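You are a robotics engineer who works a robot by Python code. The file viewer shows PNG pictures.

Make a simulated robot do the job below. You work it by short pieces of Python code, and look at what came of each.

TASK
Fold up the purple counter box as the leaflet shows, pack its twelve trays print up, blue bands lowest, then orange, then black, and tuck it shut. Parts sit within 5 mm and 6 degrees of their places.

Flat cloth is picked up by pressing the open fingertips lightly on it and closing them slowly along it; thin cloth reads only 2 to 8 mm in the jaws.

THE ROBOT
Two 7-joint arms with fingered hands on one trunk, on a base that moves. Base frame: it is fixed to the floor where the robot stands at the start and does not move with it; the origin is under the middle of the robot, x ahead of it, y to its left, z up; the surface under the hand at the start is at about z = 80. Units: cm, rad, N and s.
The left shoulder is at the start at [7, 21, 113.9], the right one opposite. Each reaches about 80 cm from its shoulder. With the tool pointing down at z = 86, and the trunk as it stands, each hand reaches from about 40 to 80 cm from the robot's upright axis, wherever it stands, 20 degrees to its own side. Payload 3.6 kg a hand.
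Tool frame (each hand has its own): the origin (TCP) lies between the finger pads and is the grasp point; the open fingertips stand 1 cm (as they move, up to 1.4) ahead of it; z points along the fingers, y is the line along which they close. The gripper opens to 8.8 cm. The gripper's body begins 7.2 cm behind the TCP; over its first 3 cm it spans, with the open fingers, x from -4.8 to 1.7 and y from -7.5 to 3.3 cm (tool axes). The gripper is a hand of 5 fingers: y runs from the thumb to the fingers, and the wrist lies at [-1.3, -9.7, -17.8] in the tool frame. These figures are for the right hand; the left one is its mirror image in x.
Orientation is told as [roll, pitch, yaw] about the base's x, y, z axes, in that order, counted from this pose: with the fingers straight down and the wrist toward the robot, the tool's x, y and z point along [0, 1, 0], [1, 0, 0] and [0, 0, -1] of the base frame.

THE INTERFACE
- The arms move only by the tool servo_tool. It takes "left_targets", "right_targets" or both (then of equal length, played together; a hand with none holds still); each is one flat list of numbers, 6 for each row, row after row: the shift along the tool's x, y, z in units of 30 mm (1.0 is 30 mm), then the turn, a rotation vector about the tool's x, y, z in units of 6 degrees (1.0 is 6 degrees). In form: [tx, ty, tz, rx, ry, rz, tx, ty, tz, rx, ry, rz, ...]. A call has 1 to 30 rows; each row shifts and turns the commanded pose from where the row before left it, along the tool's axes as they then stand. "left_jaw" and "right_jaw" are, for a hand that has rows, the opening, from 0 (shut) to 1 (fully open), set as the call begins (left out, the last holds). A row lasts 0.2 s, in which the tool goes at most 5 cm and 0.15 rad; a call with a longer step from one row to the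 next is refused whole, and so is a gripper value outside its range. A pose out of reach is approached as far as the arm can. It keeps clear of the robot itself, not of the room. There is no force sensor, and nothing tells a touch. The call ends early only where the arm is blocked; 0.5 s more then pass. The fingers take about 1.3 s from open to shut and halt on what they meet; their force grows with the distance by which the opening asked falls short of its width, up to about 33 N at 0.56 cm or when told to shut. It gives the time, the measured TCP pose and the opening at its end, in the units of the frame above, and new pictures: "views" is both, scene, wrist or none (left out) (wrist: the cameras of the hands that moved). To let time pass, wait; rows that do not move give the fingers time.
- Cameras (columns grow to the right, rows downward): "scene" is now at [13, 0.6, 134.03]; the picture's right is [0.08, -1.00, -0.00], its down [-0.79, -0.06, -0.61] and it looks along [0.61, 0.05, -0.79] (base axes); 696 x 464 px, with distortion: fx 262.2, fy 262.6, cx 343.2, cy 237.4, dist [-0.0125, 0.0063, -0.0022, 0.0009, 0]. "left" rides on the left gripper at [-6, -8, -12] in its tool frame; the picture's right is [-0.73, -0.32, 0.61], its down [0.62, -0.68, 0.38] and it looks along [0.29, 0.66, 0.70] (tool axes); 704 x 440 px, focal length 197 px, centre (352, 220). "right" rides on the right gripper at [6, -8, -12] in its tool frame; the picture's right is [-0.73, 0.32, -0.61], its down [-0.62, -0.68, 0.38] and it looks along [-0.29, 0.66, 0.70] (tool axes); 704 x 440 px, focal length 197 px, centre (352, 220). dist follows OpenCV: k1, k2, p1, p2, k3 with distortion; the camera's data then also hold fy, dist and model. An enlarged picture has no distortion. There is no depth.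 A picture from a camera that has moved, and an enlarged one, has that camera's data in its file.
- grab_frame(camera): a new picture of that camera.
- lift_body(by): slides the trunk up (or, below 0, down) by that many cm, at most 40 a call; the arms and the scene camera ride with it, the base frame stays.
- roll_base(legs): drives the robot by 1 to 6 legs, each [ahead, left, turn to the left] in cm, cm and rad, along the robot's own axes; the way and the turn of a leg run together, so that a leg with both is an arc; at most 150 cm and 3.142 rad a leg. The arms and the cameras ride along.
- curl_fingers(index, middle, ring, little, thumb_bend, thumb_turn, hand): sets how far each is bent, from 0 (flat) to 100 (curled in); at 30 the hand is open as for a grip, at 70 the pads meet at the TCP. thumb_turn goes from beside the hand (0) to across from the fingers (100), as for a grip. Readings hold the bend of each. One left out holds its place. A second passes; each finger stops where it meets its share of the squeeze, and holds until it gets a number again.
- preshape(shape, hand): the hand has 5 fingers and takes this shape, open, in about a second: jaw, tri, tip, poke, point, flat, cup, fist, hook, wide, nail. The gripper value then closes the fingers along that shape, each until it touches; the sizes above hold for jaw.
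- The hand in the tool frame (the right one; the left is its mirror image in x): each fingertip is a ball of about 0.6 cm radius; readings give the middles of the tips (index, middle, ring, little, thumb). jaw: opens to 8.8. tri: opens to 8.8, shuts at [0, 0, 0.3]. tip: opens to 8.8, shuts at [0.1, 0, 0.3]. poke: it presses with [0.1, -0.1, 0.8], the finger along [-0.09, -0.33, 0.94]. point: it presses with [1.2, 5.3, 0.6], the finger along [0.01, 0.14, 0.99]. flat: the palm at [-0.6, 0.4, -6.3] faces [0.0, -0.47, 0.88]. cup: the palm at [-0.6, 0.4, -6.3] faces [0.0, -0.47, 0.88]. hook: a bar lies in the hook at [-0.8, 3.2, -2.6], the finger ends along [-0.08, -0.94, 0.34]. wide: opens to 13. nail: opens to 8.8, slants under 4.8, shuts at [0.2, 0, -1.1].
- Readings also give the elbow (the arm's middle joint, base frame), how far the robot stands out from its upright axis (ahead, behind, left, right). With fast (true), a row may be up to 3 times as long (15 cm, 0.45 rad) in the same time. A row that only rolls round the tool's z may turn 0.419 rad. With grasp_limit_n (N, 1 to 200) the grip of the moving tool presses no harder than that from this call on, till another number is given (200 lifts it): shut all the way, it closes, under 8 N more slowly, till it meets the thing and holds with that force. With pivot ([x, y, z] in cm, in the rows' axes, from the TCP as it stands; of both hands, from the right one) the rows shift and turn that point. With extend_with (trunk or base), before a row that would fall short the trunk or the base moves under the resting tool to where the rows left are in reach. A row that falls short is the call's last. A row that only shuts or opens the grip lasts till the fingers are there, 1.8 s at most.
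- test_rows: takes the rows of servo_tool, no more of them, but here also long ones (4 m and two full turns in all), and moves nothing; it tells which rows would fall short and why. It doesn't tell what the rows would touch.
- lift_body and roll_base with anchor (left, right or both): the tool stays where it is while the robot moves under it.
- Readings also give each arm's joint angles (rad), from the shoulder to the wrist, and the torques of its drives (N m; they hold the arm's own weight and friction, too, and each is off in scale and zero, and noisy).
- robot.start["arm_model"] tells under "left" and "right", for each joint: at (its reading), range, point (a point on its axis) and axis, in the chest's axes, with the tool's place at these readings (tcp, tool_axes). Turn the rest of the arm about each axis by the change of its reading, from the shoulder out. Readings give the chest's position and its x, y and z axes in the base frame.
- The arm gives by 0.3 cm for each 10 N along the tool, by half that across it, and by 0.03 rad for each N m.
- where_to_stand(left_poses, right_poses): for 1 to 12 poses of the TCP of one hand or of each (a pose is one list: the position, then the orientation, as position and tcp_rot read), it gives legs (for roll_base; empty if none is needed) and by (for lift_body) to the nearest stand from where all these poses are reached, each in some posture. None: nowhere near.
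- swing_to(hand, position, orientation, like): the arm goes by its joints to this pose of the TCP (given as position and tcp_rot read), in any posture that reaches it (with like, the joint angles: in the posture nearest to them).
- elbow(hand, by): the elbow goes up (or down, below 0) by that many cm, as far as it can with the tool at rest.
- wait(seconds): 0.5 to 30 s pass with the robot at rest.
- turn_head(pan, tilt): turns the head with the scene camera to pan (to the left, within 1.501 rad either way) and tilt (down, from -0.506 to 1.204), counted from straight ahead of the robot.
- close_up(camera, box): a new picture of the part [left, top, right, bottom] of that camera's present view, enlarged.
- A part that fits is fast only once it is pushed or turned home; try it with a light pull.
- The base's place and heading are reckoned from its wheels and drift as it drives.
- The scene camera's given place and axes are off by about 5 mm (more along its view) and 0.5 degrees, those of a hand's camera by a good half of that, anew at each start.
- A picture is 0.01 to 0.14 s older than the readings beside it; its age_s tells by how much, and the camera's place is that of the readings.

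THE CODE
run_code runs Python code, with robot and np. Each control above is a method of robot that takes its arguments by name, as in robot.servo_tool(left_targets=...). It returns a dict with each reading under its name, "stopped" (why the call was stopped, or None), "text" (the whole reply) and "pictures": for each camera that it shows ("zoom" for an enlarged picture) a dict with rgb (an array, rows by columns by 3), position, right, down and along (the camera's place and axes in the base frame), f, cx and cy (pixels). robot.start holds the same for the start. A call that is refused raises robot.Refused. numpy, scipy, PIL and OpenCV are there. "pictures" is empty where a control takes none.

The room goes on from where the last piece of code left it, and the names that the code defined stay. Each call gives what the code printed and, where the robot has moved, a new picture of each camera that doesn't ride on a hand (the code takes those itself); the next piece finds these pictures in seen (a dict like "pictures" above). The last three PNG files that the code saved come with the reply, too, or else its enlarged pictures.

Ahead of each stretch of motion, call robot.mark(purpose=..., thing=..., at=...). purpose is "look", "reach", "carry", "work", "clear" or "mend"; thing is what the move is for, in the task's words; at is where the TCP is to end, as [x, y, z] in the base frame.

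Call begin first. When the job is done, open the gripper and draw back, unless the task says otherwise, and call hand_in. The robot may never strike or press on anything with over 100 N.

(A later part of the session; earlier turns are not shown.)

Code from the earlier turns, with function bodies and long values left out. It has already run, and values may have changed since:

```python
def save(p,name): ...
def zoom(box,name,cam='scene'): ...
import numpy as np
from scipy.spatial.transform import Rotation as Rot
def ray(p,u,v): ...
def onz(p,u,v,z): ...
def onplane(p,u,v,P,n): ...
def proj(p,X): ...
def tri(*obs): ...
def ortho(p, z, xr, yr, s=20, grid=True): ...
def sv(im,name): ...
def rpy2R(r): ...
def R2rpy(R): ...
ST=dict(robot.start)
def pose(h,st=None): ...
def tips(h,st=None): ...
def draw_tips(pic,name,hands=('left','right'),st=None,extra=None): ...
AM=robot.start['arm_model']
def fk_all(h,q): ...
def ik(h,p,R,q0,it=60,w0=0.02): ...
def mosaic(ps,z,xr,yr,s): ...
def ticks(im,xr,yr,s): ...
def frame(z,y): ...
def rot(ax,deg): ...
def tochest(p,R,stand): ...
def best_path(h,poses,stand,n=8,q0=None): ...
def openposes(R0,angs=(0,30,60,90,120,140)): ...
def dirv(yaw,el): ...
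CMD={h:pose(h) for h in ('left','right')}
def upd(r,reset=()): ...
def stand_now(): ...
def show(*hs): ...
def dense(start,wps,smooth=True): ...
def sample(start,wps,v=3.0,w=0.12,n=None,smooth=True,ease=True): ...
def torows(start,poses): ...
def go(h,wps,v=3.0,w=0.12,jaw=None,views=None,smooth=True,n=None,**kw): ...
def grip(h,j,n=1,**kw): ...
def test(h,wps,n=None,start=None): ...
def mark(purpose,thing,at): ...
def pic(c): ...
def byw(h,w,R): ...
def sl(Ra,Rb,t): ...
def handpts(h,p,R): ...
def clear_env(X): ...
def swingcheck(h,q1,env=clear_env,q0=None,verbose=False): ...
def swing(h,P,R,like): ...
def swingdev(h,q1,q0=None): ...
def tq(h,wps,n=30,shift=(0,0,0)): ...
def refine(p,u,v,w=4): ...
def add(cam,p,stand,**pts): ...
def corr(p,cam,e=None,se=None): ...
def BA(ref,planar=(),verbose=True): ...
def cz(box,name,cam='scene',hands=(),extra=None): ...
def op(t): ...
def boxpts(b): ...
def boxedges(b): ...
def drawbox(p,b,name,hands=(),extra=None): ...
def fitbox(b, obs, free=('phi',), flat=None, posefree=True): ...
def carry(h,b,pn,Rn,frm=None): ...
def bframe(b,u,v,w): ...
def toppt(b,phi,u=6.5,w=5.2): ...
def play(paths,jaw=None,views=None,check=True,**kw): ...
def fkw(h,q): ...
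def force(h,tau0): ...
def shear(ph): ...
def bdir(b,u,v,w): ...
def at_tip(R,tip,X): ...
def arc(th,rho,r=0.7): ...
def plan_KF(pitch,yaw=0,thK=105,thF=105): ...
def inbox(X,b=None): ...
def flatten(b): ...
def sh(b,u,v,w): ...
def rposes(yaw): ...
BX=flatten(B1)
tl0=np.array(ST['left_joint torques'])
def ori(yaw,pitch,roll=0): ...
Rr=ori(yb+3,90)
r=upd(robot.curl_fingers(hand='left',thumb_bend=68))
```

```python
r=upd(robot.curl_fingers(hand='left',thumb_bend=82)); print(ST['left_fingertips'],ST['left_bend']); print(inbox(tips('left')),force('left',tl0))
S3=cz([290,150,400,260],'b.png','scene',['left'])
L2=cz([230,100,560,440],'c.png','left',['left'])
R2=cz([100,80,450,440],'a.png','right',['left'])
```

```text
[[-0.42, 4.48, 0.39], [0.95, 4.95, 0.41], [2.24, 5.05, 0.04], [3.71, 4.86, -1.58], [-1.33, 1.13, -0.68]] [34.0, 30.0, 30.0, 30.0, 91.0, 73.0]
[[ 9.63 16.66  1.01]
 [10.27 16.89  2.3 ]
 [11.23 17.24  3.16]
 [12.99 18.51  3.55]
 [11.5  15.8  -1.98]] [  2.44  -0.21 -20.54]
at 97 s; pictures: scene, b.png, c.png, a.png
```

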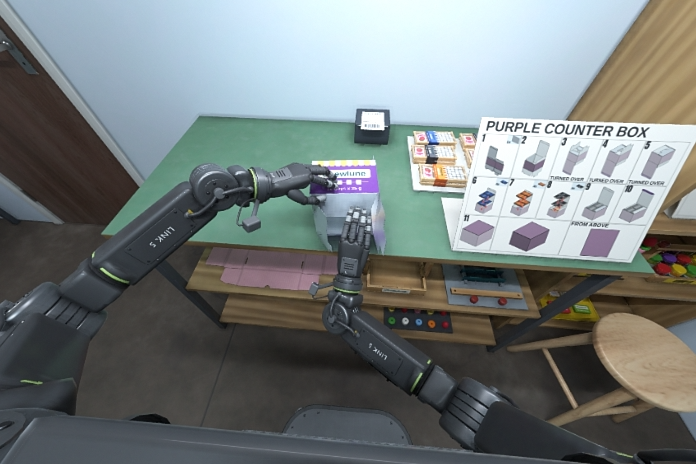

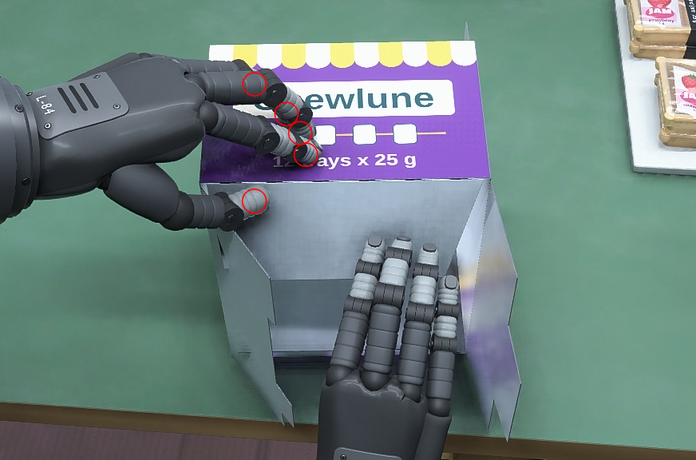

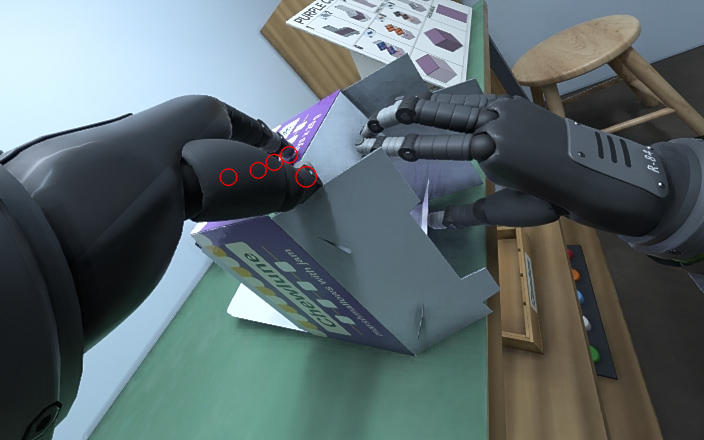

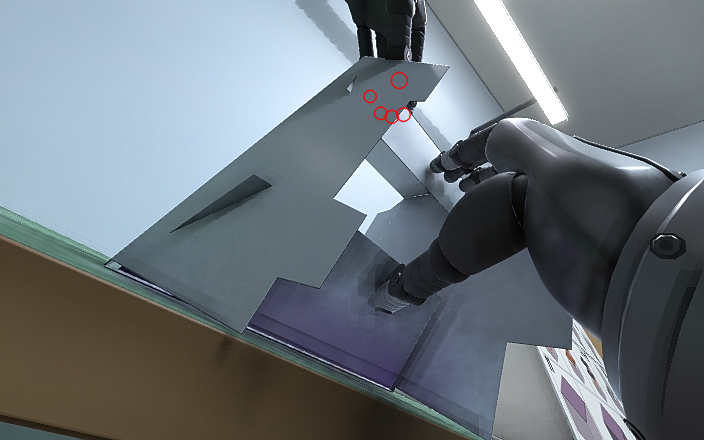

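```python
B1=fitbox(dict(BX,K=70,F=70,N=40),[(S3,{'C1':(209,45),'D1':(475,40),'C0':(200,182),'D0':(490,177),'F_4':(443,279),'T_1':(517,270),'N_8':(272,279),'w_2':(467,22)}),(L2,{'C1':(193,238),'D0':(339,91),'B0':(415,354),'N_8':(381,149),'N_1':(476,338),'N_3':(499,312),'N_4':(486,268),'T_1':(406,54)}),(R2,{'B0':(106,264),'N_1':(244,333),'N_3':(323,289),'N_4':(366,213),'N_8':(448,66),'A0':(394,391)})],free=('phi','F','N','T','w'))
drawbox(S3,B1,'b.png',['right']); drawbox(L2,B1,'c.png'); drawbox(R2,B1,'a.png')
P=boxpts(B1); print({k:P[k] for k in ('A0','B0','A1','B1','N_1','C0')}); print(inbox(tips('left'),B1),inbox(tips('right'),B1)); show()
```

```text
fit {'phi': 89.5, 'F': 65.2, 'N': 32.2, 'T': -7.8, 'w': -2.0} A0 [38.91 17.02 80.22] e1 [-0.08  1.   -0.01] ez [0.99 0.08 0.1 ] res [('C1', 1.2), ('D1', 2.0), ('C0', 1.0), ('D0', 0.8), ('F_4', 2.5), ('T_1', 5.8), ('N_8', 3.3), ('w_2', 1.3), ('C1', 3.2), ('D0', 2.2), ('B0', 0.8), ('N_8', 0.5), ('N_1', 31.9), ('N_3', 23.7), ('N_4', 2.5), ('T_1', 1.3), ('B0', 2.9), ('N_1', 0.9), ('N_3', 3.0), ('N_4', 1.6), ('N_8', 1.8), ('A0', 2.5)]
{'A0': array([38.91, 17.02, 80.22]), 'B0': array([37.74, 31.54, 80.04]), 'A1': array([48.86, 17.84, 81.18]), 'B1': array([47.69, 32.36, 81.01]), 'N_1': array([32.75, 27.83, 80.06]), 'C0': array([36.18, 31.75, 96.  ])}
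[[ 9.41 16.56  1.28]
 [ 9.68 16.65  2.69]
 [10.38 16.91  3.81]
 [11.96 18.11  4.76]
 [12.   15.96 -1.2 ]] [[ 6.19 12.72 -1.76]
 [ 4.75 13.   -1.98]
 [ 3.44 12.93 -2.58]
 [ 2.45 13.04 -4.36]
 [ 5.8   3.35 -2.83]]
left p [36.01 30.16 94.66] z [ 0.28 -0.45 -0.85] y [ 0.46 -0.71  0.53] err [-0.13  0.14  0.85] 0.4deg gap 2.13 q [ 0.65  0.83 -0.69  1.94 -1.73  0.69  2.79]
right p [35.11 22.62 88.04] z [ 0.99 -0.14  0.01] y [-0.01 -0.    1.  ] err [ 0.06 -0.05  0.24] 0.5deg gap 8.15 q [ 0.26  0.04 -0.98  1.32 -2.08 -1.25  2.  ]
at 97 s; pictures: b.png, c.png, a.png
```

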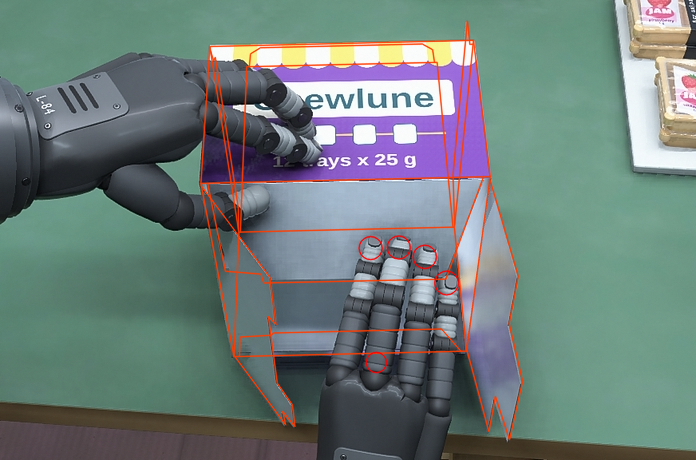

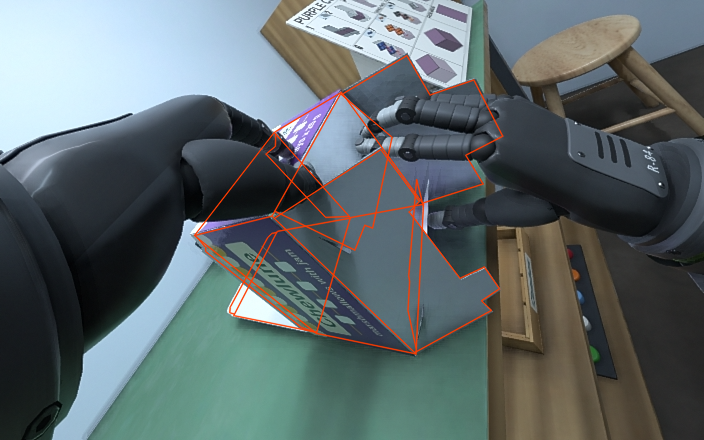

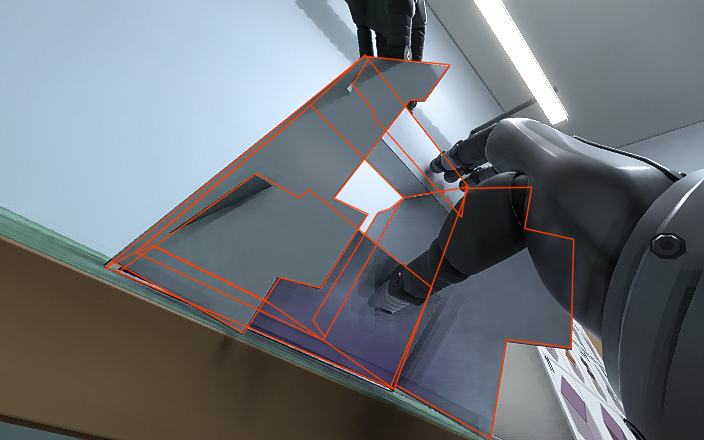

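```python
BT=B1; BX=flatten(B1)
yb=np.degrees(np.arctan2(BX['R'][1,2],BX['R'][0,2])); print(yb)
PIV=np.array([0.25,4.72,0.4])
piv_now=pose('left')[0]+pose('left')[1]@PIV; pb=inbox(piv_now,BT); print(pb)
def corner(pitch,yaw_rel=-47,dz=0.0,pos=None):
    X=(bframe(BX,pb[0],16.65,pb[2]) if pos is None else np.array(pos))+[0,0,dz]
    return at_tip(ori(yb+yaw_rel,pitch),PIV,X)
piv_cmd=CMD['left'][0]+CMD['left'][1]@PIV; print(piv_now,piv_cmd,bframe(BX,pb[0],16.65,pb[2]))
y0=np.degrees(np.arctan2(CMD['left'][1][1,1],CMD['left'][1][0,1]))-yb; print(y0)
Wl=[corner(24,y0,pos=piv_cmd+[0.05,0,0.15]),corner(14,y0+3,pos=0.5*(piv_cmd+[0,0,0.4])+0.5*bframe(BX,pb[0],16.4,pb[2])),corner(-3,-50,dz=-0.28)]
print(tq('left',Wl+[corner(25,-47),corner(55,-47)],n=20))
```

```text
4.6844368493663495
[ 9.53 16.61  1.97]
[38.5  26.75 96.83] [38.61 26.6  95.97] [40.1  26.68 96.7 ]
-62.173373157240086
left hand would fall short: row 7, 10, 12 (row 7: joint 3, 7 at its end (1 is at the shoulder); short by 0.3 cm and 0.087 rad; another posture of the arm reaches the last pose; with extend_with the robot looks for a place from whi
at 97 s; pictures: scene
```

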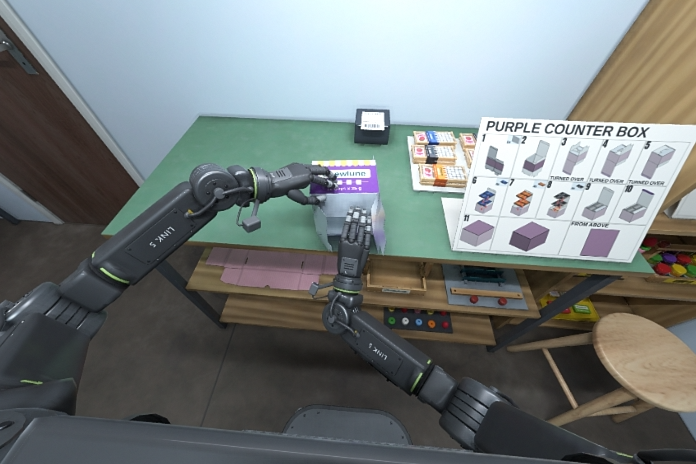

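```python
def selfmotion(h,p,R,q0,step=0.04,n=60,stand=None):
    stand=stand or stand_now(); pc,Rc_=tochest(p,R,stand); out=[]; rg=np.array(AM[h]['range'])
    def solve(q):
        for k in range(6):
            a_,b_,pts,axs=fk_all(h,q); e=np.r_[(pc-a_)/30,Rot.from_matrix(Rc_@b_.T).as_rotvec()]; J=np.vstack([np.cross(axs,a_-pts).T/30,axs.T])
            dq=J.T@np.linalg.solve(J@J.T+1e-5*np.eye(6),e); m=np.abs(dq).max(); q=q+dq*min(1,0.3/max(m,1e-9))
        return q,J,pts
    q,J,pts=solve(np.array(q0,float)); q,J,pts=solve(q); q,J,pts=solve(q); qs=q
    for sg in (1,-1):
        q=qs; prev=None; lst=[]
        for i in range(n):
            q,J,pts=solve(q); nv=np.linalg.svd(J)[2][-1]
            if prev is None: prev=sg*nv
            nv=nv*np.sign(nv@prev); prev=nv; lst.append((pts[3][2]+stand[3],q.copy(),np.minimum(q-rg[:,0],rg[:,1]-q).min())); q=q+step*3*nv
        out=lst[::-1]+out if sg==-1 else lst
    return out
for pit,yr in ((32,-62),(12,-55),(-3,-50),(55,-47)):
    print(pit)
    for z,q,m in selfmotion('left',*corner(pit,yr),ST['left_joint angles'],n=30)[::4]:
        if m>-0.2: print('  %.1f'%z,q,'%.2f'%m)
```

```text
32
  87.4 [ 0.43  0.01  0.11  1.86 -2.18  1.51  2.39] -0.10
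  88.4 [ 0.43  0.28 -0.1   1.86 -2.01  1.27  2.54] 0.15
  91.7 [ 0.5   0.54 -0.34  1.86 -1.86  1.01  2.65] 0.36
  96.5 [ 0.64  0.75 -0.62  1.86 -1.73  0.76  2.72] 0.28
  100.3 [ 0.79  0.87 -0.86  1.86 -1.64  0.6   2.75] 0.25
  104.9 [ 1.03  0.96 -1.19  1.86 -1.51  0.41  2.75] 0.25
  108.8 [ 1.29  0.99 -1.52  1.86 -1.34  0.26  2.69] 0.32
  111.8 [ 1.48  0.98 -1.77  1.86 -1.07  0.16  2.49] 0.51
  113.4 [ 1.59  0.97 -1.9   1.86 -0.74  0.11  2.2 ] 0.65
  114.3 [ 1.64  0.96 -1.97  1.86 -0.4   0.09  1.88] 0.59
  115.0 [ 1.68  0.95 -2.03  1.86 -0.05  0.08  1.55] 0.54
12
  91.4 [ 0.62  0.26 -0.23  1.9  -2.3   1.6   2.87] -0.19
  95.0 [ 0.72  0.5  -0.46  1.9  -2.13  1.38  3.03] -0.03
  100.0 [ 0.88  0.7  -0.74  1.9  -2.    1.16  3.16] -0.15
  128.8 [ 2.25  0.57 -2.59  1.9  -0.98  0.04  3.01] -0.02
-3
  134.0 [ 2.39  0.29 -2.72  1.8  -0.39  0.24  2.74] -0.16
  132.7 [ 2.35  0.36 -2.64  1.8  -0.74  0.28  3.03] -0.07
55
  89.4 [ 0.3  -0.57  0.54  1.95 -2.25  1.41  1.85] -0.17
  85.7 [ 0.18 -0.33  0.3   1.95 -2.12  1.18  2.02] 0.07
  84.0 [ 0.13 -0.06  0.08  1.95 -2.02  0.92  2.18] 0.34
  84.7 [ 0.13  0.23 -0.13  1.95 -1.95  0.65  2.35] 0.57
  87.5 [ 0.2   0.48 -0.35  1.95 -1.95  0.39  2.55] 0.45
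  90.6 [ 0.3   0.65 -0.54  1.95 -2.11  0.21  2.85] 0.15
  92.0 [ 0.35  0.71 -0.63  1.95 -2.32  0.15  3.11] -0.11
at 97 s; pictures: none, as the robot has not moved
```

```python
Wl=[corner(25,y0,pos=piv_cmd+[0.05,0.05,0.2]),corner(19,y0,pos=piv_cmd+[0.5,0.1,0.35]),corner(17,y0,dz=-0.35)]
print(tq('left',Wl,n=8))
mark('mend','purple counter box',Wl[-1][0])
r=go('left',Wl,v=0.6,w=0.05); print(inbox(tips('left')),force('left',tl0)); show('left')
r=upd(robot.curl_fingers(hand='left',thumb_bend=88)); print(ST['left_fingertips'],ST['left_bend']); print(inbox(tips('left')),force('left',tl0))
S3=cz([290,150,400,260],'b.png','scene',['left'])
L2=cz([230,100,560,440],'c.png','left',['left'])
R2=cz([100,80,450,440],'a.png','right',['left'])
```

```text
every row is in reach
[[ 9.36 16.47  1.46]
 [ 9.65 16.57  2.81]
 [10.21 16.83  3.96]
 [11.57 18.19  4.66]
 [12.51 15.47 -3.25]] [-0.42  0.52 -4.76]
left p [37.54 30.38 95.39] z [ 0.16 -0.26 -0.95] y [ 0.51 -0.8   0.3 ] err [ 0.14 -0.07  0.04] 0.6deg gap 4.16 q [ 0.87  0.77 -0.77  1.85 -1.81  1.    2.94]
[[-0.34, 4.52, 0.25], [0.97, 4.93, 0.28], [2.24, 5.05, 0.04], [3.73, 4.83, -1.59], [-2.35, 1.67, -1.47]] [33.0, 30.0, 30.0, 29.0, 100.0, 52.0]
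[[ 9.37 16.48  1.47]
 [ 9.63 16.58  2.81]
 [10.19 16.84  3.95]
 [11.51 18.33  4.94]
 [11.3  17.26 -1.82]] [-0.87  1.15 -5.01]
at 100 s; pictures: scene, b.png, c.png, a.png
```

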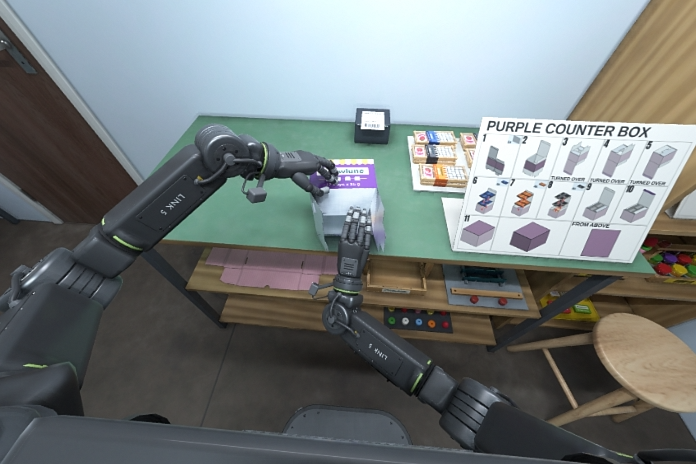

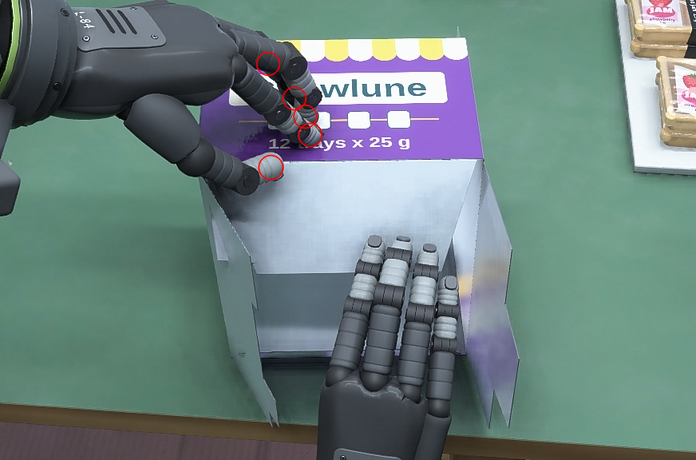

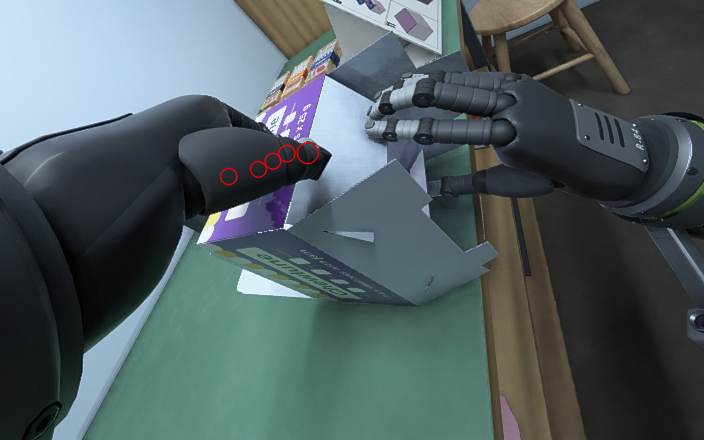

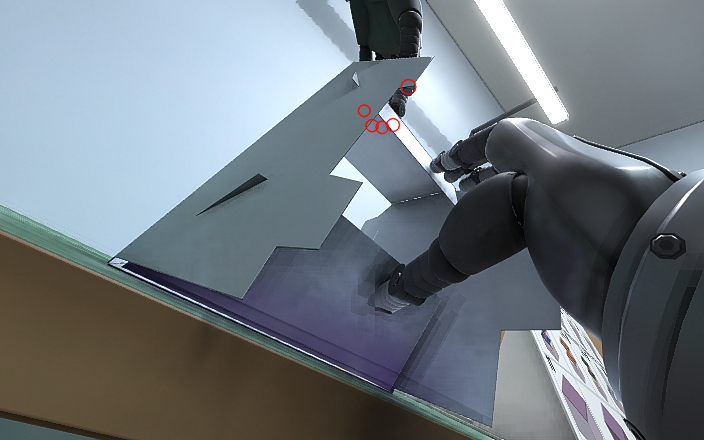

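```python
B1=fitbox(dict(BX,K=65,F=60,N=25),[(S3,{'C1':(207,41),'D1':(466,38),'C0':(200,160),'D0':(483,159),'F_4':(440,274),'T_1':(513,249),'N_8':(252,261),'w_2':(457,24)}),(L2,{'C1':(198,244),'D0':(326,76),'B0':(418,306),'N_8':(396,159),'N_3':(497,255),'N_4':(487,241),'T_1':(391,32),'C0':(285,228)}),(R2,{'B0':(109,263),'N_1':(242,299),'N_3':(319,249),'N_4':(363,182),'N_8':(434,57),'A0':(393,391)})],free=('phi','F','N','T','w'),flat=['A0','B0','A1'])
drawbox(S3,B1,'b.png',['right']); drawbox(R2,B1,'a.png')
BX=flatten(B1); yb=np.degrees(np.arctan2(BX['R'][1,2],BX['R'][0,2])); print(yb,inbox(tips('left')))
def pathN(yaw,pit,v=8.3):
    Rn_=ori(yb+yaw,pit)
    return Rn_,[(bframe(BX,6,8,-7.5),sl(CMD['right'][1],Rn_,0.4)),(bframe(BX,11,v,-9.5),Rn_),(bframe(BX,16.8,v,-8.2),Rn_),(bframe(BX,17.3,v,-4.3),Rn_)],[(bframe(BX,16.2,v,-2.9),Rn_),(bframe(BX,14.6,v,-1.9),Rn_),(bframe(BX,12.9,v,-1.1),Rn_)]
for yaw,pit in ((0,90),(0,75),(5,70)):
    Rn_,a_,b_=pathN(yaw,pit); print(yaw,pit,tq('right',a_+b_))
```

```text
fit {'phi': 88.2, 'F': 49.7, 'N': 24.7, 'T': -7.9, 'w': -0.0} A0 [39.02 17.1  80.05] e1 [-0.09  1.    0.  ] ez [1.   0.09 0.01] res [('C1', 0.8), ('D1', 0.7), ('C0', 3.7), ('D0', 1.2), ('F_4', 4.1), ('T_1', 1.0), ('N_8', 5.5), ('w_2', 1.7), ('C1', 1.7), ('D0', 0.2), ('B0', 0.6), ('N_8', 2.6), ('N_3', 1.2), ('N_4', 2.1), ('T_1', 2.0), ('C0', 0.7), ('B0', 0.6), ('N_1', 0.3), ('N_3', 0.7), ('N_4', 1.0), ('N_8', 2.2), ('A0', 1.0)]
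5.072077665550206 [[ 9.29 16.48  1.42]
 [ 9.54 16.58  2.77]
 [10.09 16.84  3.91]
 [11.4  18.33  4.91]
 [11.24 17.26 -1.86]]
0 90 every row is in reach
0 75 every row is in reach
5 70 every row is in reach
at 100 s; pictures: scene, b.png, a.png
```

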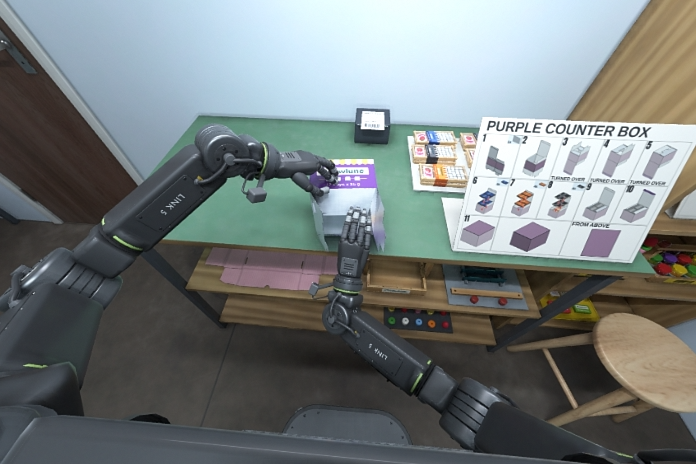

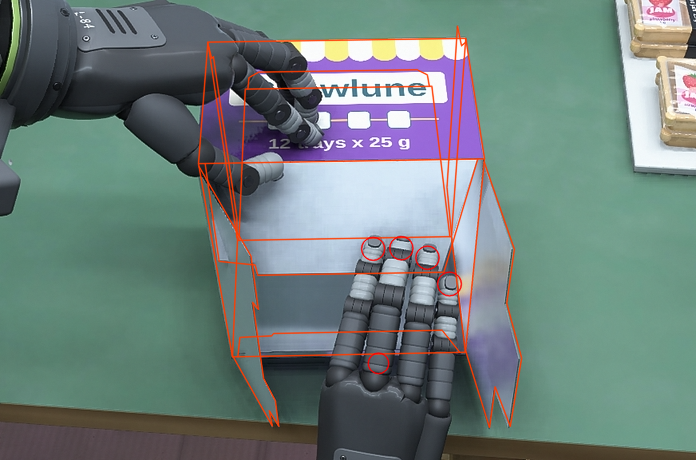

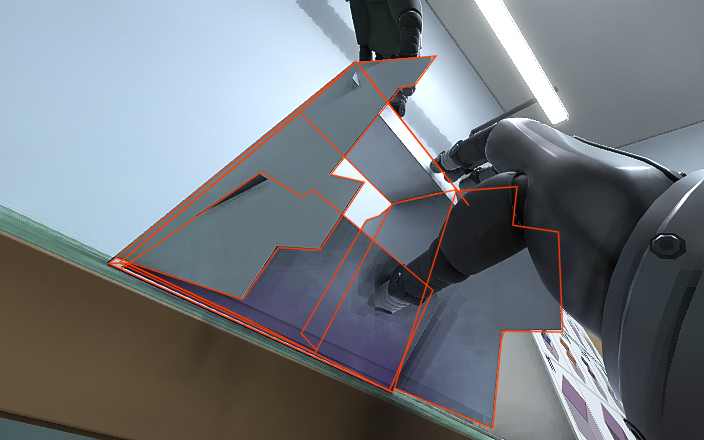

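```python
Rn_,a_,b_=pathN(0,80)
mark('reach','bottom flaps of the box',a_[-1][0])
ps_=sample(CMD['right'],a_,v=2.4,w=0.12)
r=play({'right':ps_[:2]}); r=play({'right':ps_[2:]},jaw={'right':0.03})
print(inbox(tips('right')))
L2=cz([230,100,560,440],'a.png','left')
tr0=np.array(ST['right_joint torques'])
mark('work','bottom flaps of the box',b_[1][0])
r=go('right',b_[:2],v=1.0); print(inbox(tips('right')),force('right',tr0),force('left',tl0))
S3=cz([290,150,400,260],'b.png','scene')
L2=cz([230,100,560,440],'c.png','left')
```

```text
[[17.43 13.08 -3.07]
 [16.06 10.07 -3.6 ]
 [14.62 10.53 -3.85]
 [13.34 12.22 -4.51]
 [16.96  6.19 -4.41]]
[[15.01 10.85 -0.84]
 [13.6   8.1  -2.13]
 [12.21 10.23 -1.49]
 [10.9  11.86 -2.1 ]
 [14.83 10.63 -2.62]] [ 3.21 -1.82  1.66] [-2.22  2.12 -3.61]
at 106 s; pictures: scene, a.png, b.png, c.png
```

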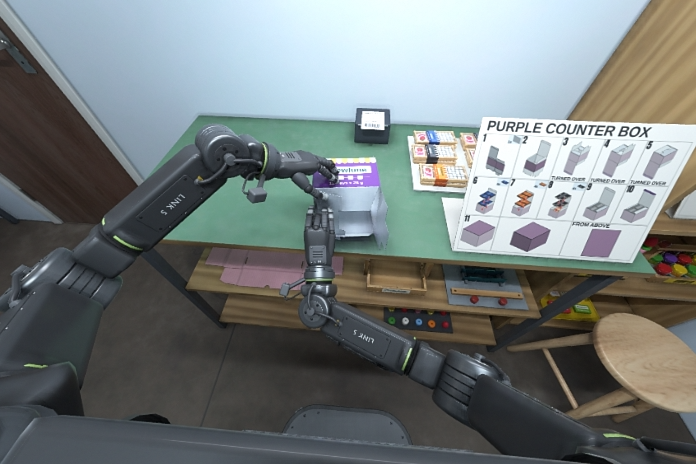

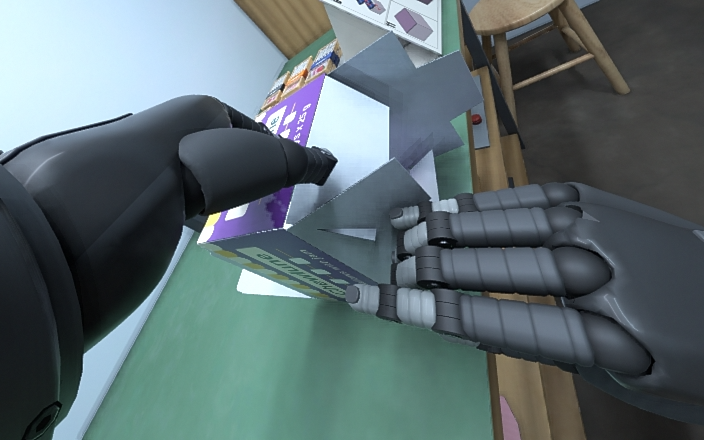

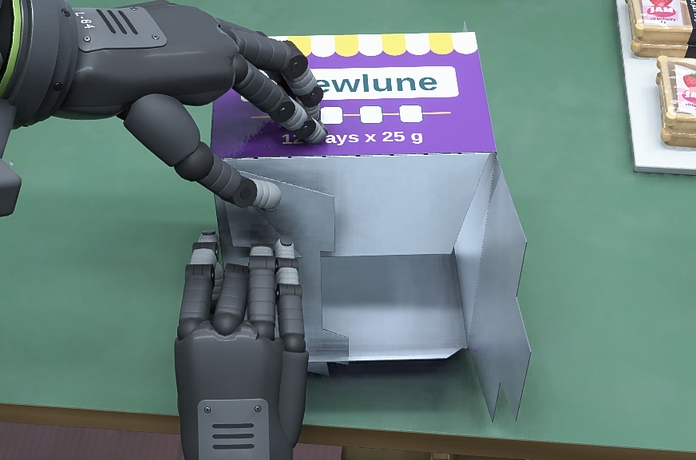

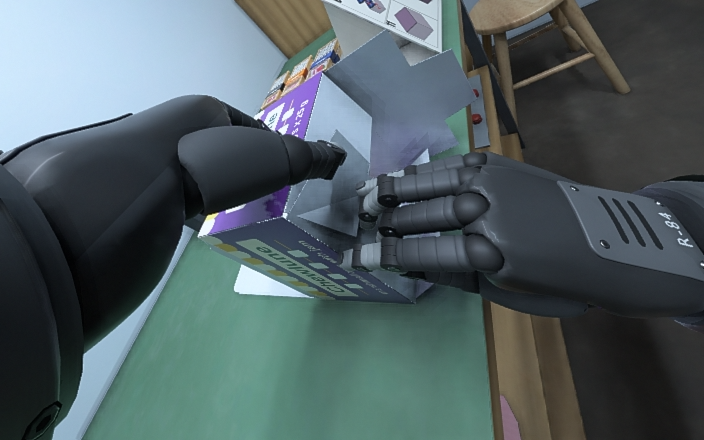

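```python
for h in ('left','right'): print(ST[h+'_shape'],ST[h+'_bend'],ST[h+'_fingertips'],inbox(tips(h)))
R2=cz([100,40,500,440],'a.png','right',['right','left'])
B1=fitbox(dict(BX,K=45,F=48,N=65),[(S3,{'D1':(475,32),'C0':(213,158),'D0':(495,153),'F_4':(456,256),'T_1':(527,241),'N_8':(334,195),'w_2':(465,21),'K_1':(449,358),'T_3':(517,420),'T_4':(494,420),'N_7':(334,254)}),(L2,{'C1':(199,236),'D0':(321,73),'B0':(416,302),'T_1':(384,30),'C0':(283,215)})],free=('phi','F','N','T','w','K'),flat=['A0','B0','A1'])
drawbox(S3,B1,'b.png',['right','left']); drawbox(R2,B1,'c.png')
```

```text
fingers [32.0, 29.0, 30.0, 30.0, 87.0, 48.0] [[-0.4, 4.69, 0.28], [1.03, 5.09, 0.29], [2.24, 5.05, 0.04], [3.66, 4.8, -1.66], [-3.33, 0.87, -0.85]] [[ 9.17 16.53  1.43]
 [ 9.48 16.65  2.87]
 [10.14 16.87  3.9 ]
 [11.47 18.42  4.81]
 [11.35 16.45 -3.01]]
jaw [50.0, 75.0, 59.0, 46.0, 87.0, 100.0] [[0.54, 2.52, 0.54], [-0.88, -0.41, -0.27], [-2.26, 1.8, 0.01], [-3.57, 3.31, -0.86], [0.35, 2.0, -1.18]] [[15.01 10.85 -0.84]
 [13.6   8.1  -2.13]
 [12.21 10.23 -1.49]
 [10.9  11.86 -2.1 ]
 [14.83 10.63 -2.62]]
fit {'phi': 89.9, 'F': 66.6, 'N': 66.7, 'T': -1.7, 'w': 0.8, 'K': 45.4} A0 [39.43 16.76 80.07] e1 [-0.1   0.99  0.  ] ez [ 0.99  0.1  -0.  ] res [('D1', 1.9), ('C0', 1.6), ('D0', 4.9), ('F_4', 0.5), ('T_1', 8.8), ('N_8', 4.3), ('w_2', 0.8), ('K_1', 0.9), ('T_3', 69.4), ('T_4', 9.2), ('N_7', 2.2), ('C1', 2.3), ('D0', 1.3), ('B0', 1.8), ('T_1', 4.8), ('C0', 2.2)]
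at 106 s; pictures: a.png, b.png, c.png
```

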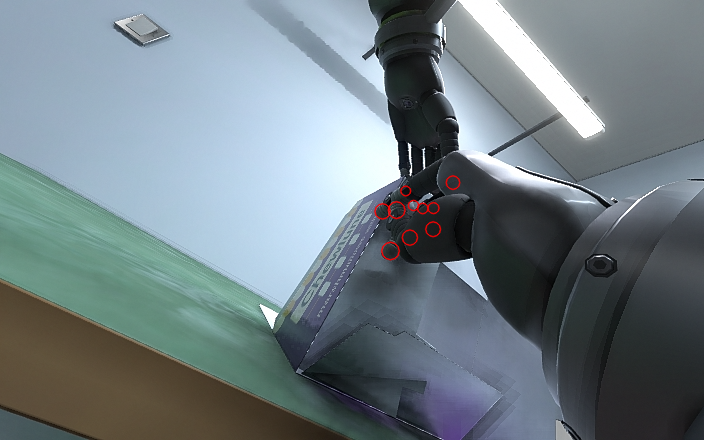

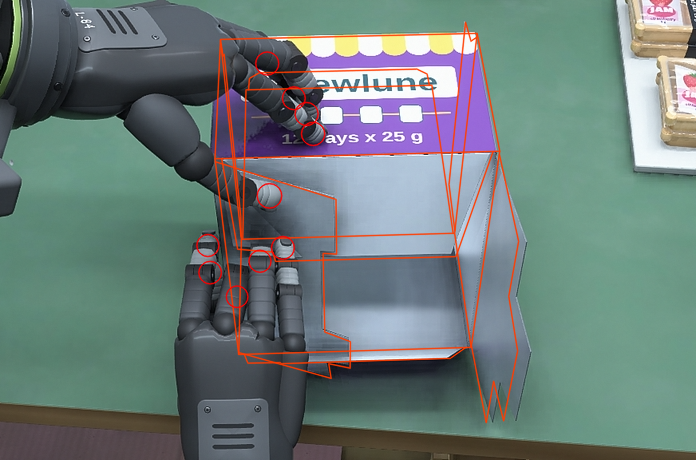

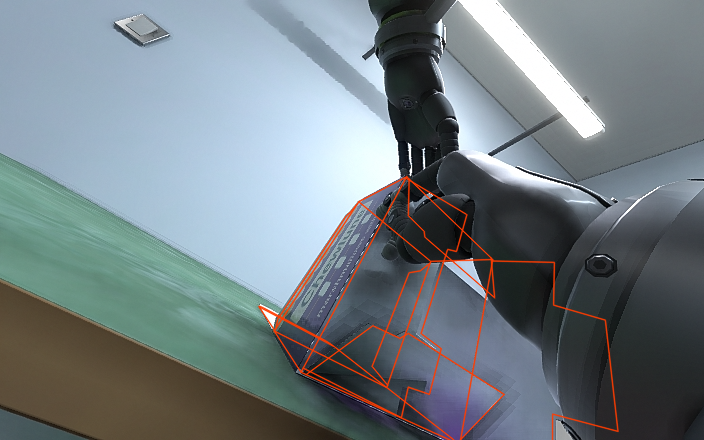

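```python
BX=flatten(dict(B1,T=-8)); yb=np.degrees(np.arctan2(BX['R'][1,2],BX['R'][0,2]))
pv=CMD['left'][0]+CMD['left'][1]@PIV; y0=np.degrees(np.arctan2(CMD['left'][1][1,1],CMD['left'][1][0,1]))-yb; print(y0,inbox(pv))
w_=corner(22,-50,pos=pv+[0,0,-0.05])
mark('work','bottom flaps of the box',w_[0])
r=go('left',[corner(20,(y0-50)/2,pos=pv),w_],v=0.7,w=0.06); print(inbox(tips('left')),force('left',tl0))
r=upd(robot.curl_fingers(hand='left',thumb_bend=69,thumb_turn=97)); print(ST['left_fingertips'],ST['left_bend']); print(inbox(tips('left')),force('left',tl0))
S3=cz([290,150,400,260],'b.png','scene',['left'])
L2=cz([230,100,560,440],'c.png','left',['left'])
```

```text
-63.34409503342134 [ 9.81 16.3   1.68]
[[ 9.51 16.4   1.21]
 [10.13 16.53  2.55]
 [11.01 16.74  3.4 ]
 [12.59 18.22  3.93]
 [10.79 16.06 -3.45]] [ 0.85 -3.94 -6.68]
[[-0.4, 4.69, 0.28], [0.89, 4.98, 0.35], [2.24, 5.05, 0.04], [3.66, 4.8, -1.66], [-4.32, -1.34, -0.35]] [31.0, 30.0, 30.0, 31.0, 77.0, 53.0]
[[ 9.48 16.4   1.26]
 [10.08 16.44  2.44]
 [10.98 16.74  3.45]
 [12.57 18.21  3.98]
 [11.45 14.7  -5.48]] [ 0.49 -2.55 -5.7 ]
at 109 s; pictures: scene, b.png, c.png
```

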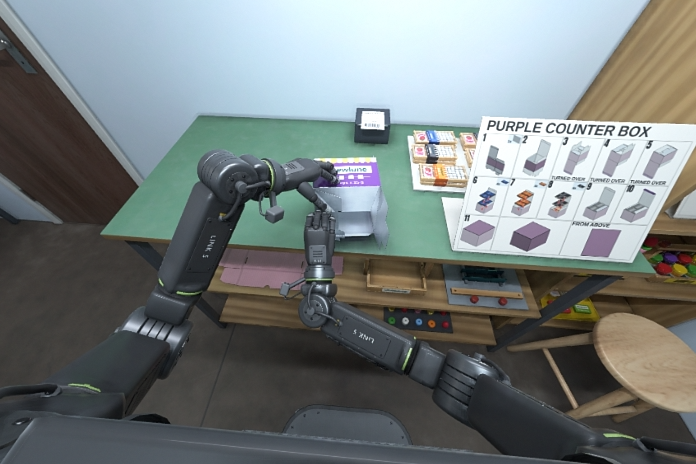

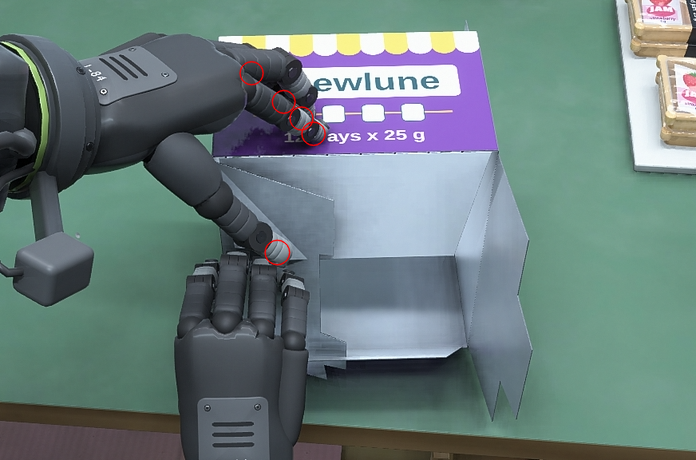

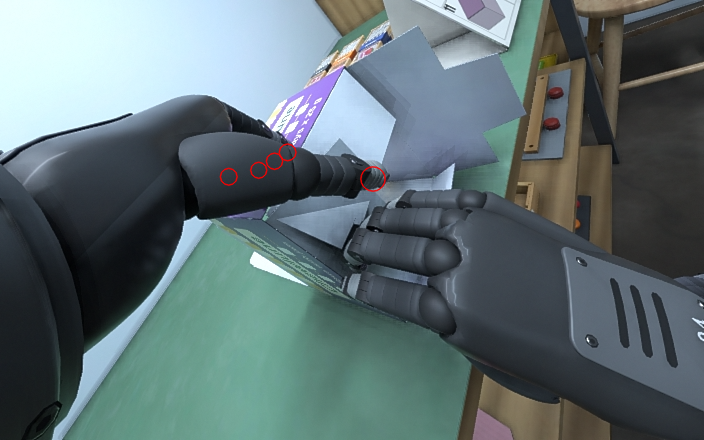

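```python
r=upd(robot.wait(seconds=1.5))
for h in ('left','right'): print(ST[h+'_shape'],ST[h+'_bend'],ST[h+'_fingertips'],inbox(tips(h)))
S3=cz([290,150,400,260],'b.png','scene',['left'])
L2=cz([230,100,560,440],'c.png','left',['left'])
```

```text
fingers [31.0, 30.0, 30.0, 32.0, 69.0, 99.0] [[-0.4, 4.69, 0.28], [0.89, 4.98, 0.35], [2.24, 5.05, 0.04], [3.57, 4.8, -1.63], [-0.28, -0.88, 0.34]] [[ 9.48 16.4   1.26]
 [10.08 16.44  2.44]
 [10.98 16.74  3.45]
 [12.5  18.19  3.92]
 [13.5  14.22 -1.93]]
jaw [69.0, 69.0, 69.0, 68.0, 68.0, 100.0] [[0.5, 0.62, 0.41], [-0.99, 0.69, 0.42], [-2.33, 0.7, 0.12], [-3.64, 1.06, -0.97], [-0.01, -0.74, 0.21]] [[15.37  9.02 -1.46]
 [13.87  9.09 -1.46]
 [12.54  9.15 -1.77]
 [11.24  9.68 -2.81]
 [14.86  7.72 -1.89]]
at 111 s; pictures: scene, b.png, c.png
```

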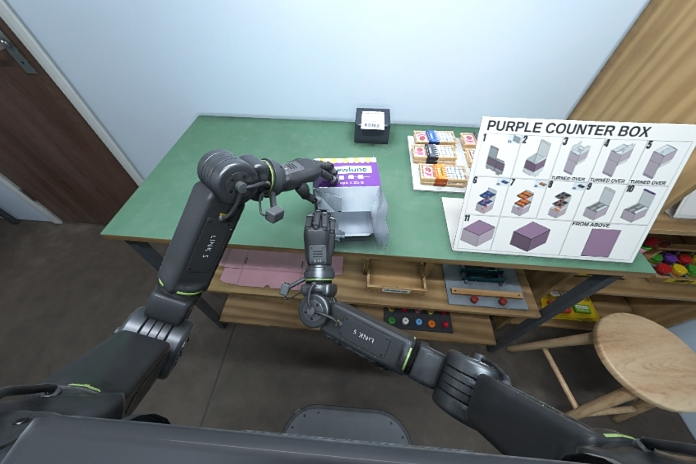

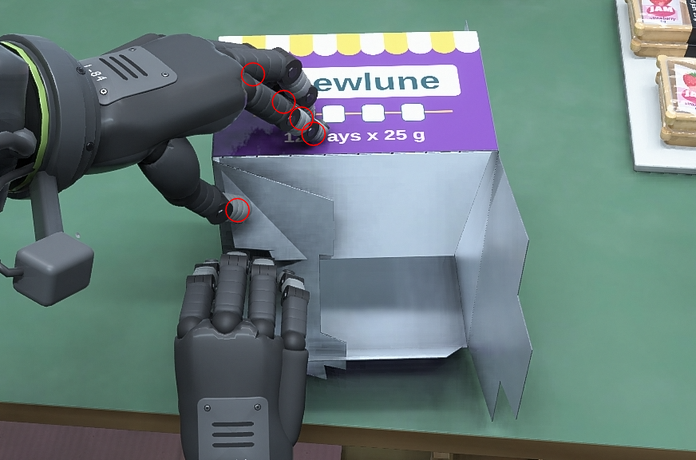

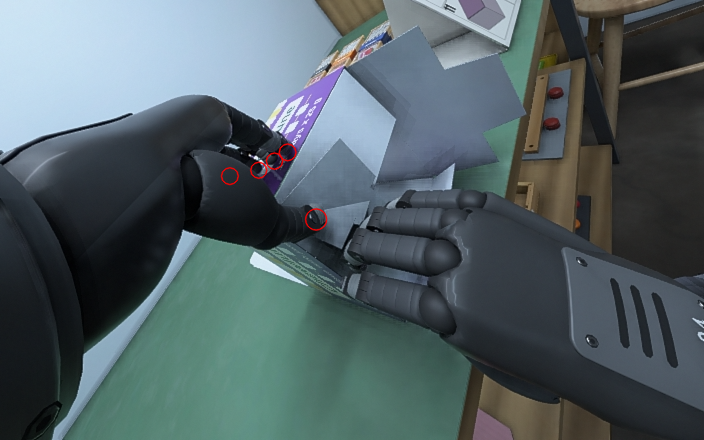

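```python
Rr=ori(yb+3,90)
WT=[(bframe(BX,13.5,8.3,-6.5),Rn_),(bframe(BX,7,8.2,-11.3),sl(Rn_,Rr,0.5)),(bframe(BX,-2.5,8,-11.8),Rr),(bframe(BX,-4.6,7.9,-9.5),Rr),(bframe(BX,-4.3,7.8,-5.6),Rr)]
TF=[(bframe(BX,-0.9,7.7,-5.5),Rr),(bframe(BX,1.9,7.6,-5.15),Rr),(bframe(BX,4.0,7.8,-3.5),Rr),(bframe(BX,4.9,8.2,-1.6),Rr),(bframe(BX,4.95,8.2,-1.0),Rr)]
hd=bdir(BX,-0.73,0,0.68); hd/=np.linalg.norm(hd)
pv=CMD['left'][0]+CMD['left'][1]@PIV
WN=[corner(p_,-50+3*(p_-22)/35,pos=pv-hd*0.33*(p_-22)/35+[0,0,-0.1*(p_-22)/35]) for p_ in (28,34,40,46,52,56)]
print(tq('right',WT+TF),tq('left',WN,n=10))
mark('reach','bottom flaps of the box',WT[-1][0])
r=go('right',WT,v=2.8,jaw=1.0); print(inbox(tips('right')))
mark('work','bottom flaps of the box',WN[-1][0])
r=play({'left':WN}); print(inbox(tips('left')),force('left',tl0)); show('left')
S3=cz([280,140,420,270],'b.png','scene',['left'])
L2=cz([230,60,560,440],'c.png','left',['left'])
R2=cz([60,60,460,440],'a.png','right')
```

```text
every row is in reach every row is in reach
[[-4.18 12.9  -5.1 ]
 [-5.62 12.88 -4.88]
 [-6.99 12.97 -5.11]
 [-8.32 12.8  -6.69]
 [-4.53  3.02 -5.25]]
[[ 9.74 16.54  1.01]
 [10.55 16.69  2.14]
 [11.52 16.77  2.94]
 [13.54 17.5   2.88]
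 [12.07 12.36 -1.16]] [-1.78 -5.32 -3.81]
left p [37.55 28.72 92.66] z [ 0.62 -0.55 -0.56] y [ 0.42 -0.37  0.83] err [0.09 0.05 0.15] 0.1deg gap 3.79 q [ 0.1   0.22 -0.13  1.96 -1.93  0.62  2.32]
at 118 s; pictures: scene, b.png, c.png, a.png
```

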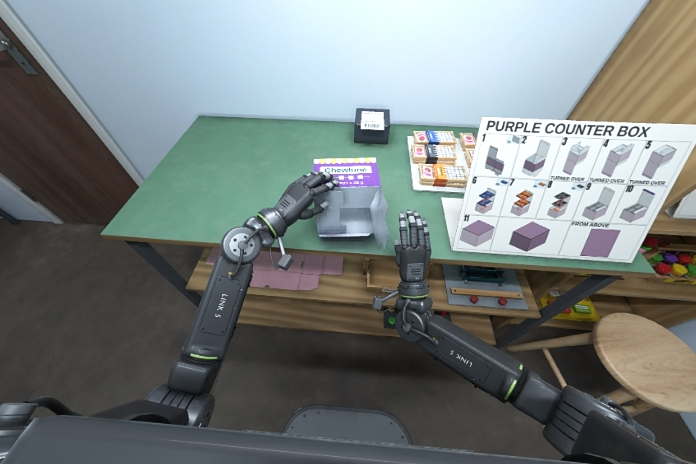

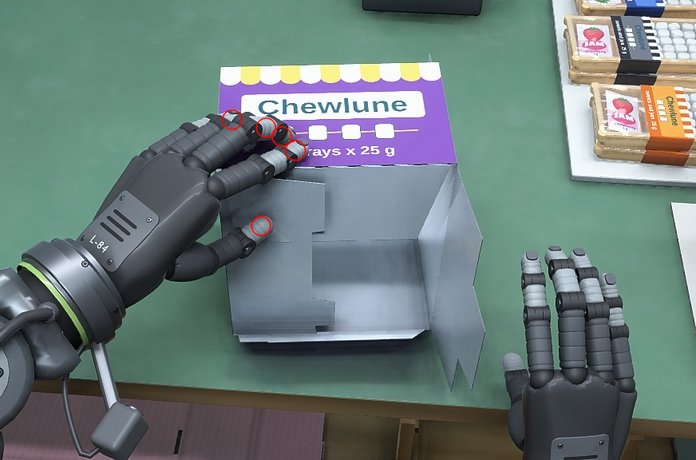

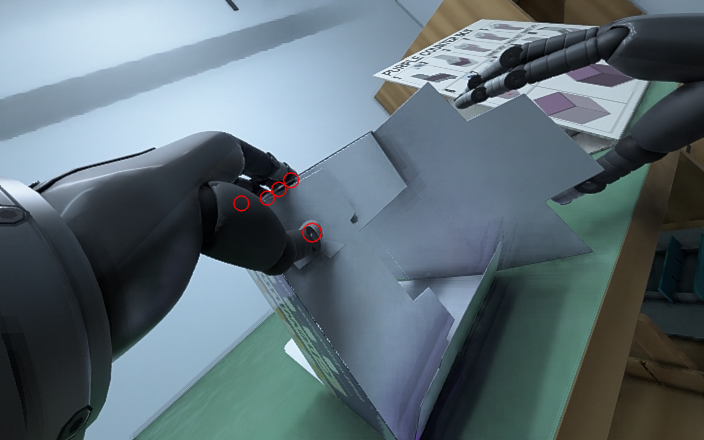

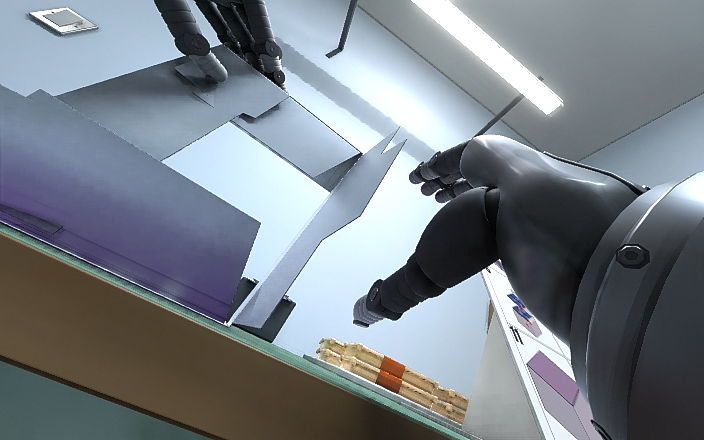

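```python
B1=fitbox(dict(BX,K=42,F=80,N=80),[(S3,{'C1':(221,67),'D1':(439,62),'D0':(456,164),'F_4':(418,240),'T_1':(483,237),'N_8':(325,183),'K_1':(414,339),'K_4':(248,342),'N_7':(325,232),'B0':(234,334)}),(R2,{'A0':(228,324),'K_1':(261,223),'D0':(361,153),'T_1':(398,127),'T_3':(406,140),'F_4':(330,192),'N_8':(289,95),'N_7':(255,119),'C0':(185,55)})],free=('phi','F','N','T','K'),flat=['A0','B0','A1'])
drawbox(S3,B1,'b.png',['right','left']); drawbox(R2,B1,'a.png',['left']); drawbox(L2,B1,'c.png'); print(inbox(tips('left'),B1))
```

```text
fit {'phi': 90.9, 'F': 81.0, 'N': 81.3, 'T': -6.6, 'K': 45.6} A0 [39.43 16.94 80.09] e1 [-0.1  1.  -0. ] ez [ 1.   0.1 -0. ] res [('C1', 1.5), ('D1', 0.8), ('D0', 2.7), ('F_4', 0.7), ('T_1', 2.3), ('N_8', 1.9), ('K_1', 3.4), ('K_4', 7.4), ('N_7', 0.9), ('B0', 0.2), ('A0', 7.3), ('K_1', 4.3), ('D0', 3.7), ('T_1', 1.8), ('T_3', 0.7), ('F_4', 20.4), ('N_8', 1.5), ('N_7', 0.8), ('C0', 38.1)]
[[ 9.52 16.53  0.85]
 [10.33 16.7   1.98]
 [11.3  16.78  2.77]
 [13.32 17.52  2.69]
 [11.84 12.35 -1.31]]
at 118 s; pictures: b.png, a.png, c.png
```

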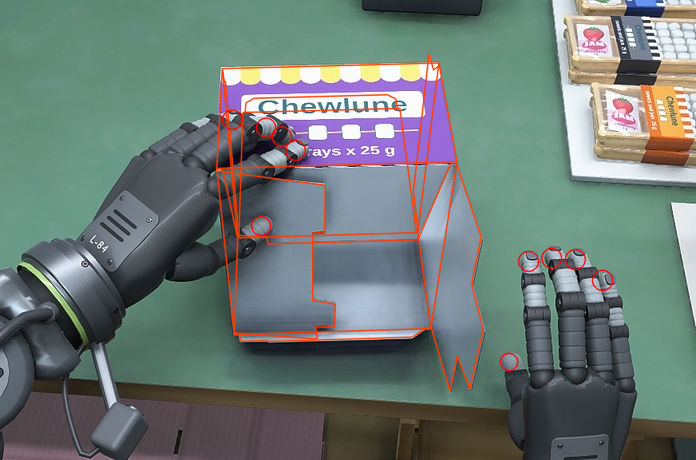

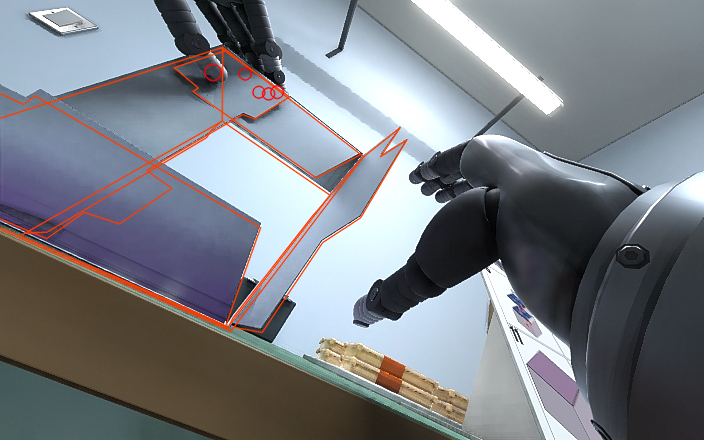

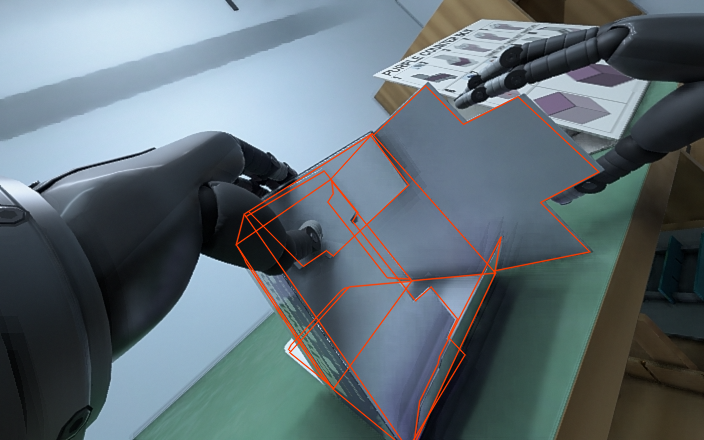

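```python
BX=flatten(B1)
pv=CMD['left'][0]+CMD['left'][1]@PIV
tl1=np.array(ST['left_joint torques'])
mark('work','bottom flaps of the box',corner(63,-46,pos=pv)[0])
r=play({'left':[corner(60,-46.5,pos=pv+[0,0,-0.03]),corner(63,-46,pos=pv+[0,0,-0.08])]}); print(inbox(tips('left')),force('left',tl1))
TF=[(bframe(BX,-0.9,7.7,-5.5),Rr),(bframe(BX,1.9,7.6,-5.15),Rr),(bframe(BX,4.0,7.8,-3.5),Rr),(bframe(BX,4.9,8.2,-1.7),Rr)]
mark('work','bottom flaps of the box',bframe(BX,4.95,8.2,-1.0))
r=go('right',TF,v=1.4); print(inbox(tips('right')))
tr0=np.array(ST['right_joint torques'])
r=play({'right':[(bframe(BX,4.95,8.2,-1.05),Rr)]}); print(inbox(tips('right')),force('right',tr0),force('left',tl1))
S3=cz([280,140,420,270],'b.png','scene')
L2=cz([230,60,560,440],'c.png','left')
R2=cz([60,60,460,440],'a.png','right')
```

```text
[[ 9.42 16.56  0.97]
 [10.38 16.61  2.  ]
 [11.37 16.67  2.77]
 [13.45 17.21  2.61]
 [11.33 12.01 -0.86]] [-0.97  0.11 -0.92]
[[ 5.04 13.23 -1.38]
 [ 3.6  13.21 -1.15]
 [ 2.24 13.3  -1.38]
 [ 0.89 13.12 -2.95]
 [ 4.71  3.35 -1.52]]
[[ 5.14 13.35 -0.86]
 [ 3.83 13.47 -0.7 ]
 [ 2.33 13.42 -0.86]
 [ 0.99 13.25 -2.43]
 [ 4.79  3.47 -1.  ]] [0.41 0.5  0.35] [-1.9   0.36 -1.02]
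at 124 s; pictures: scene, b.png, c.png, a.png
```

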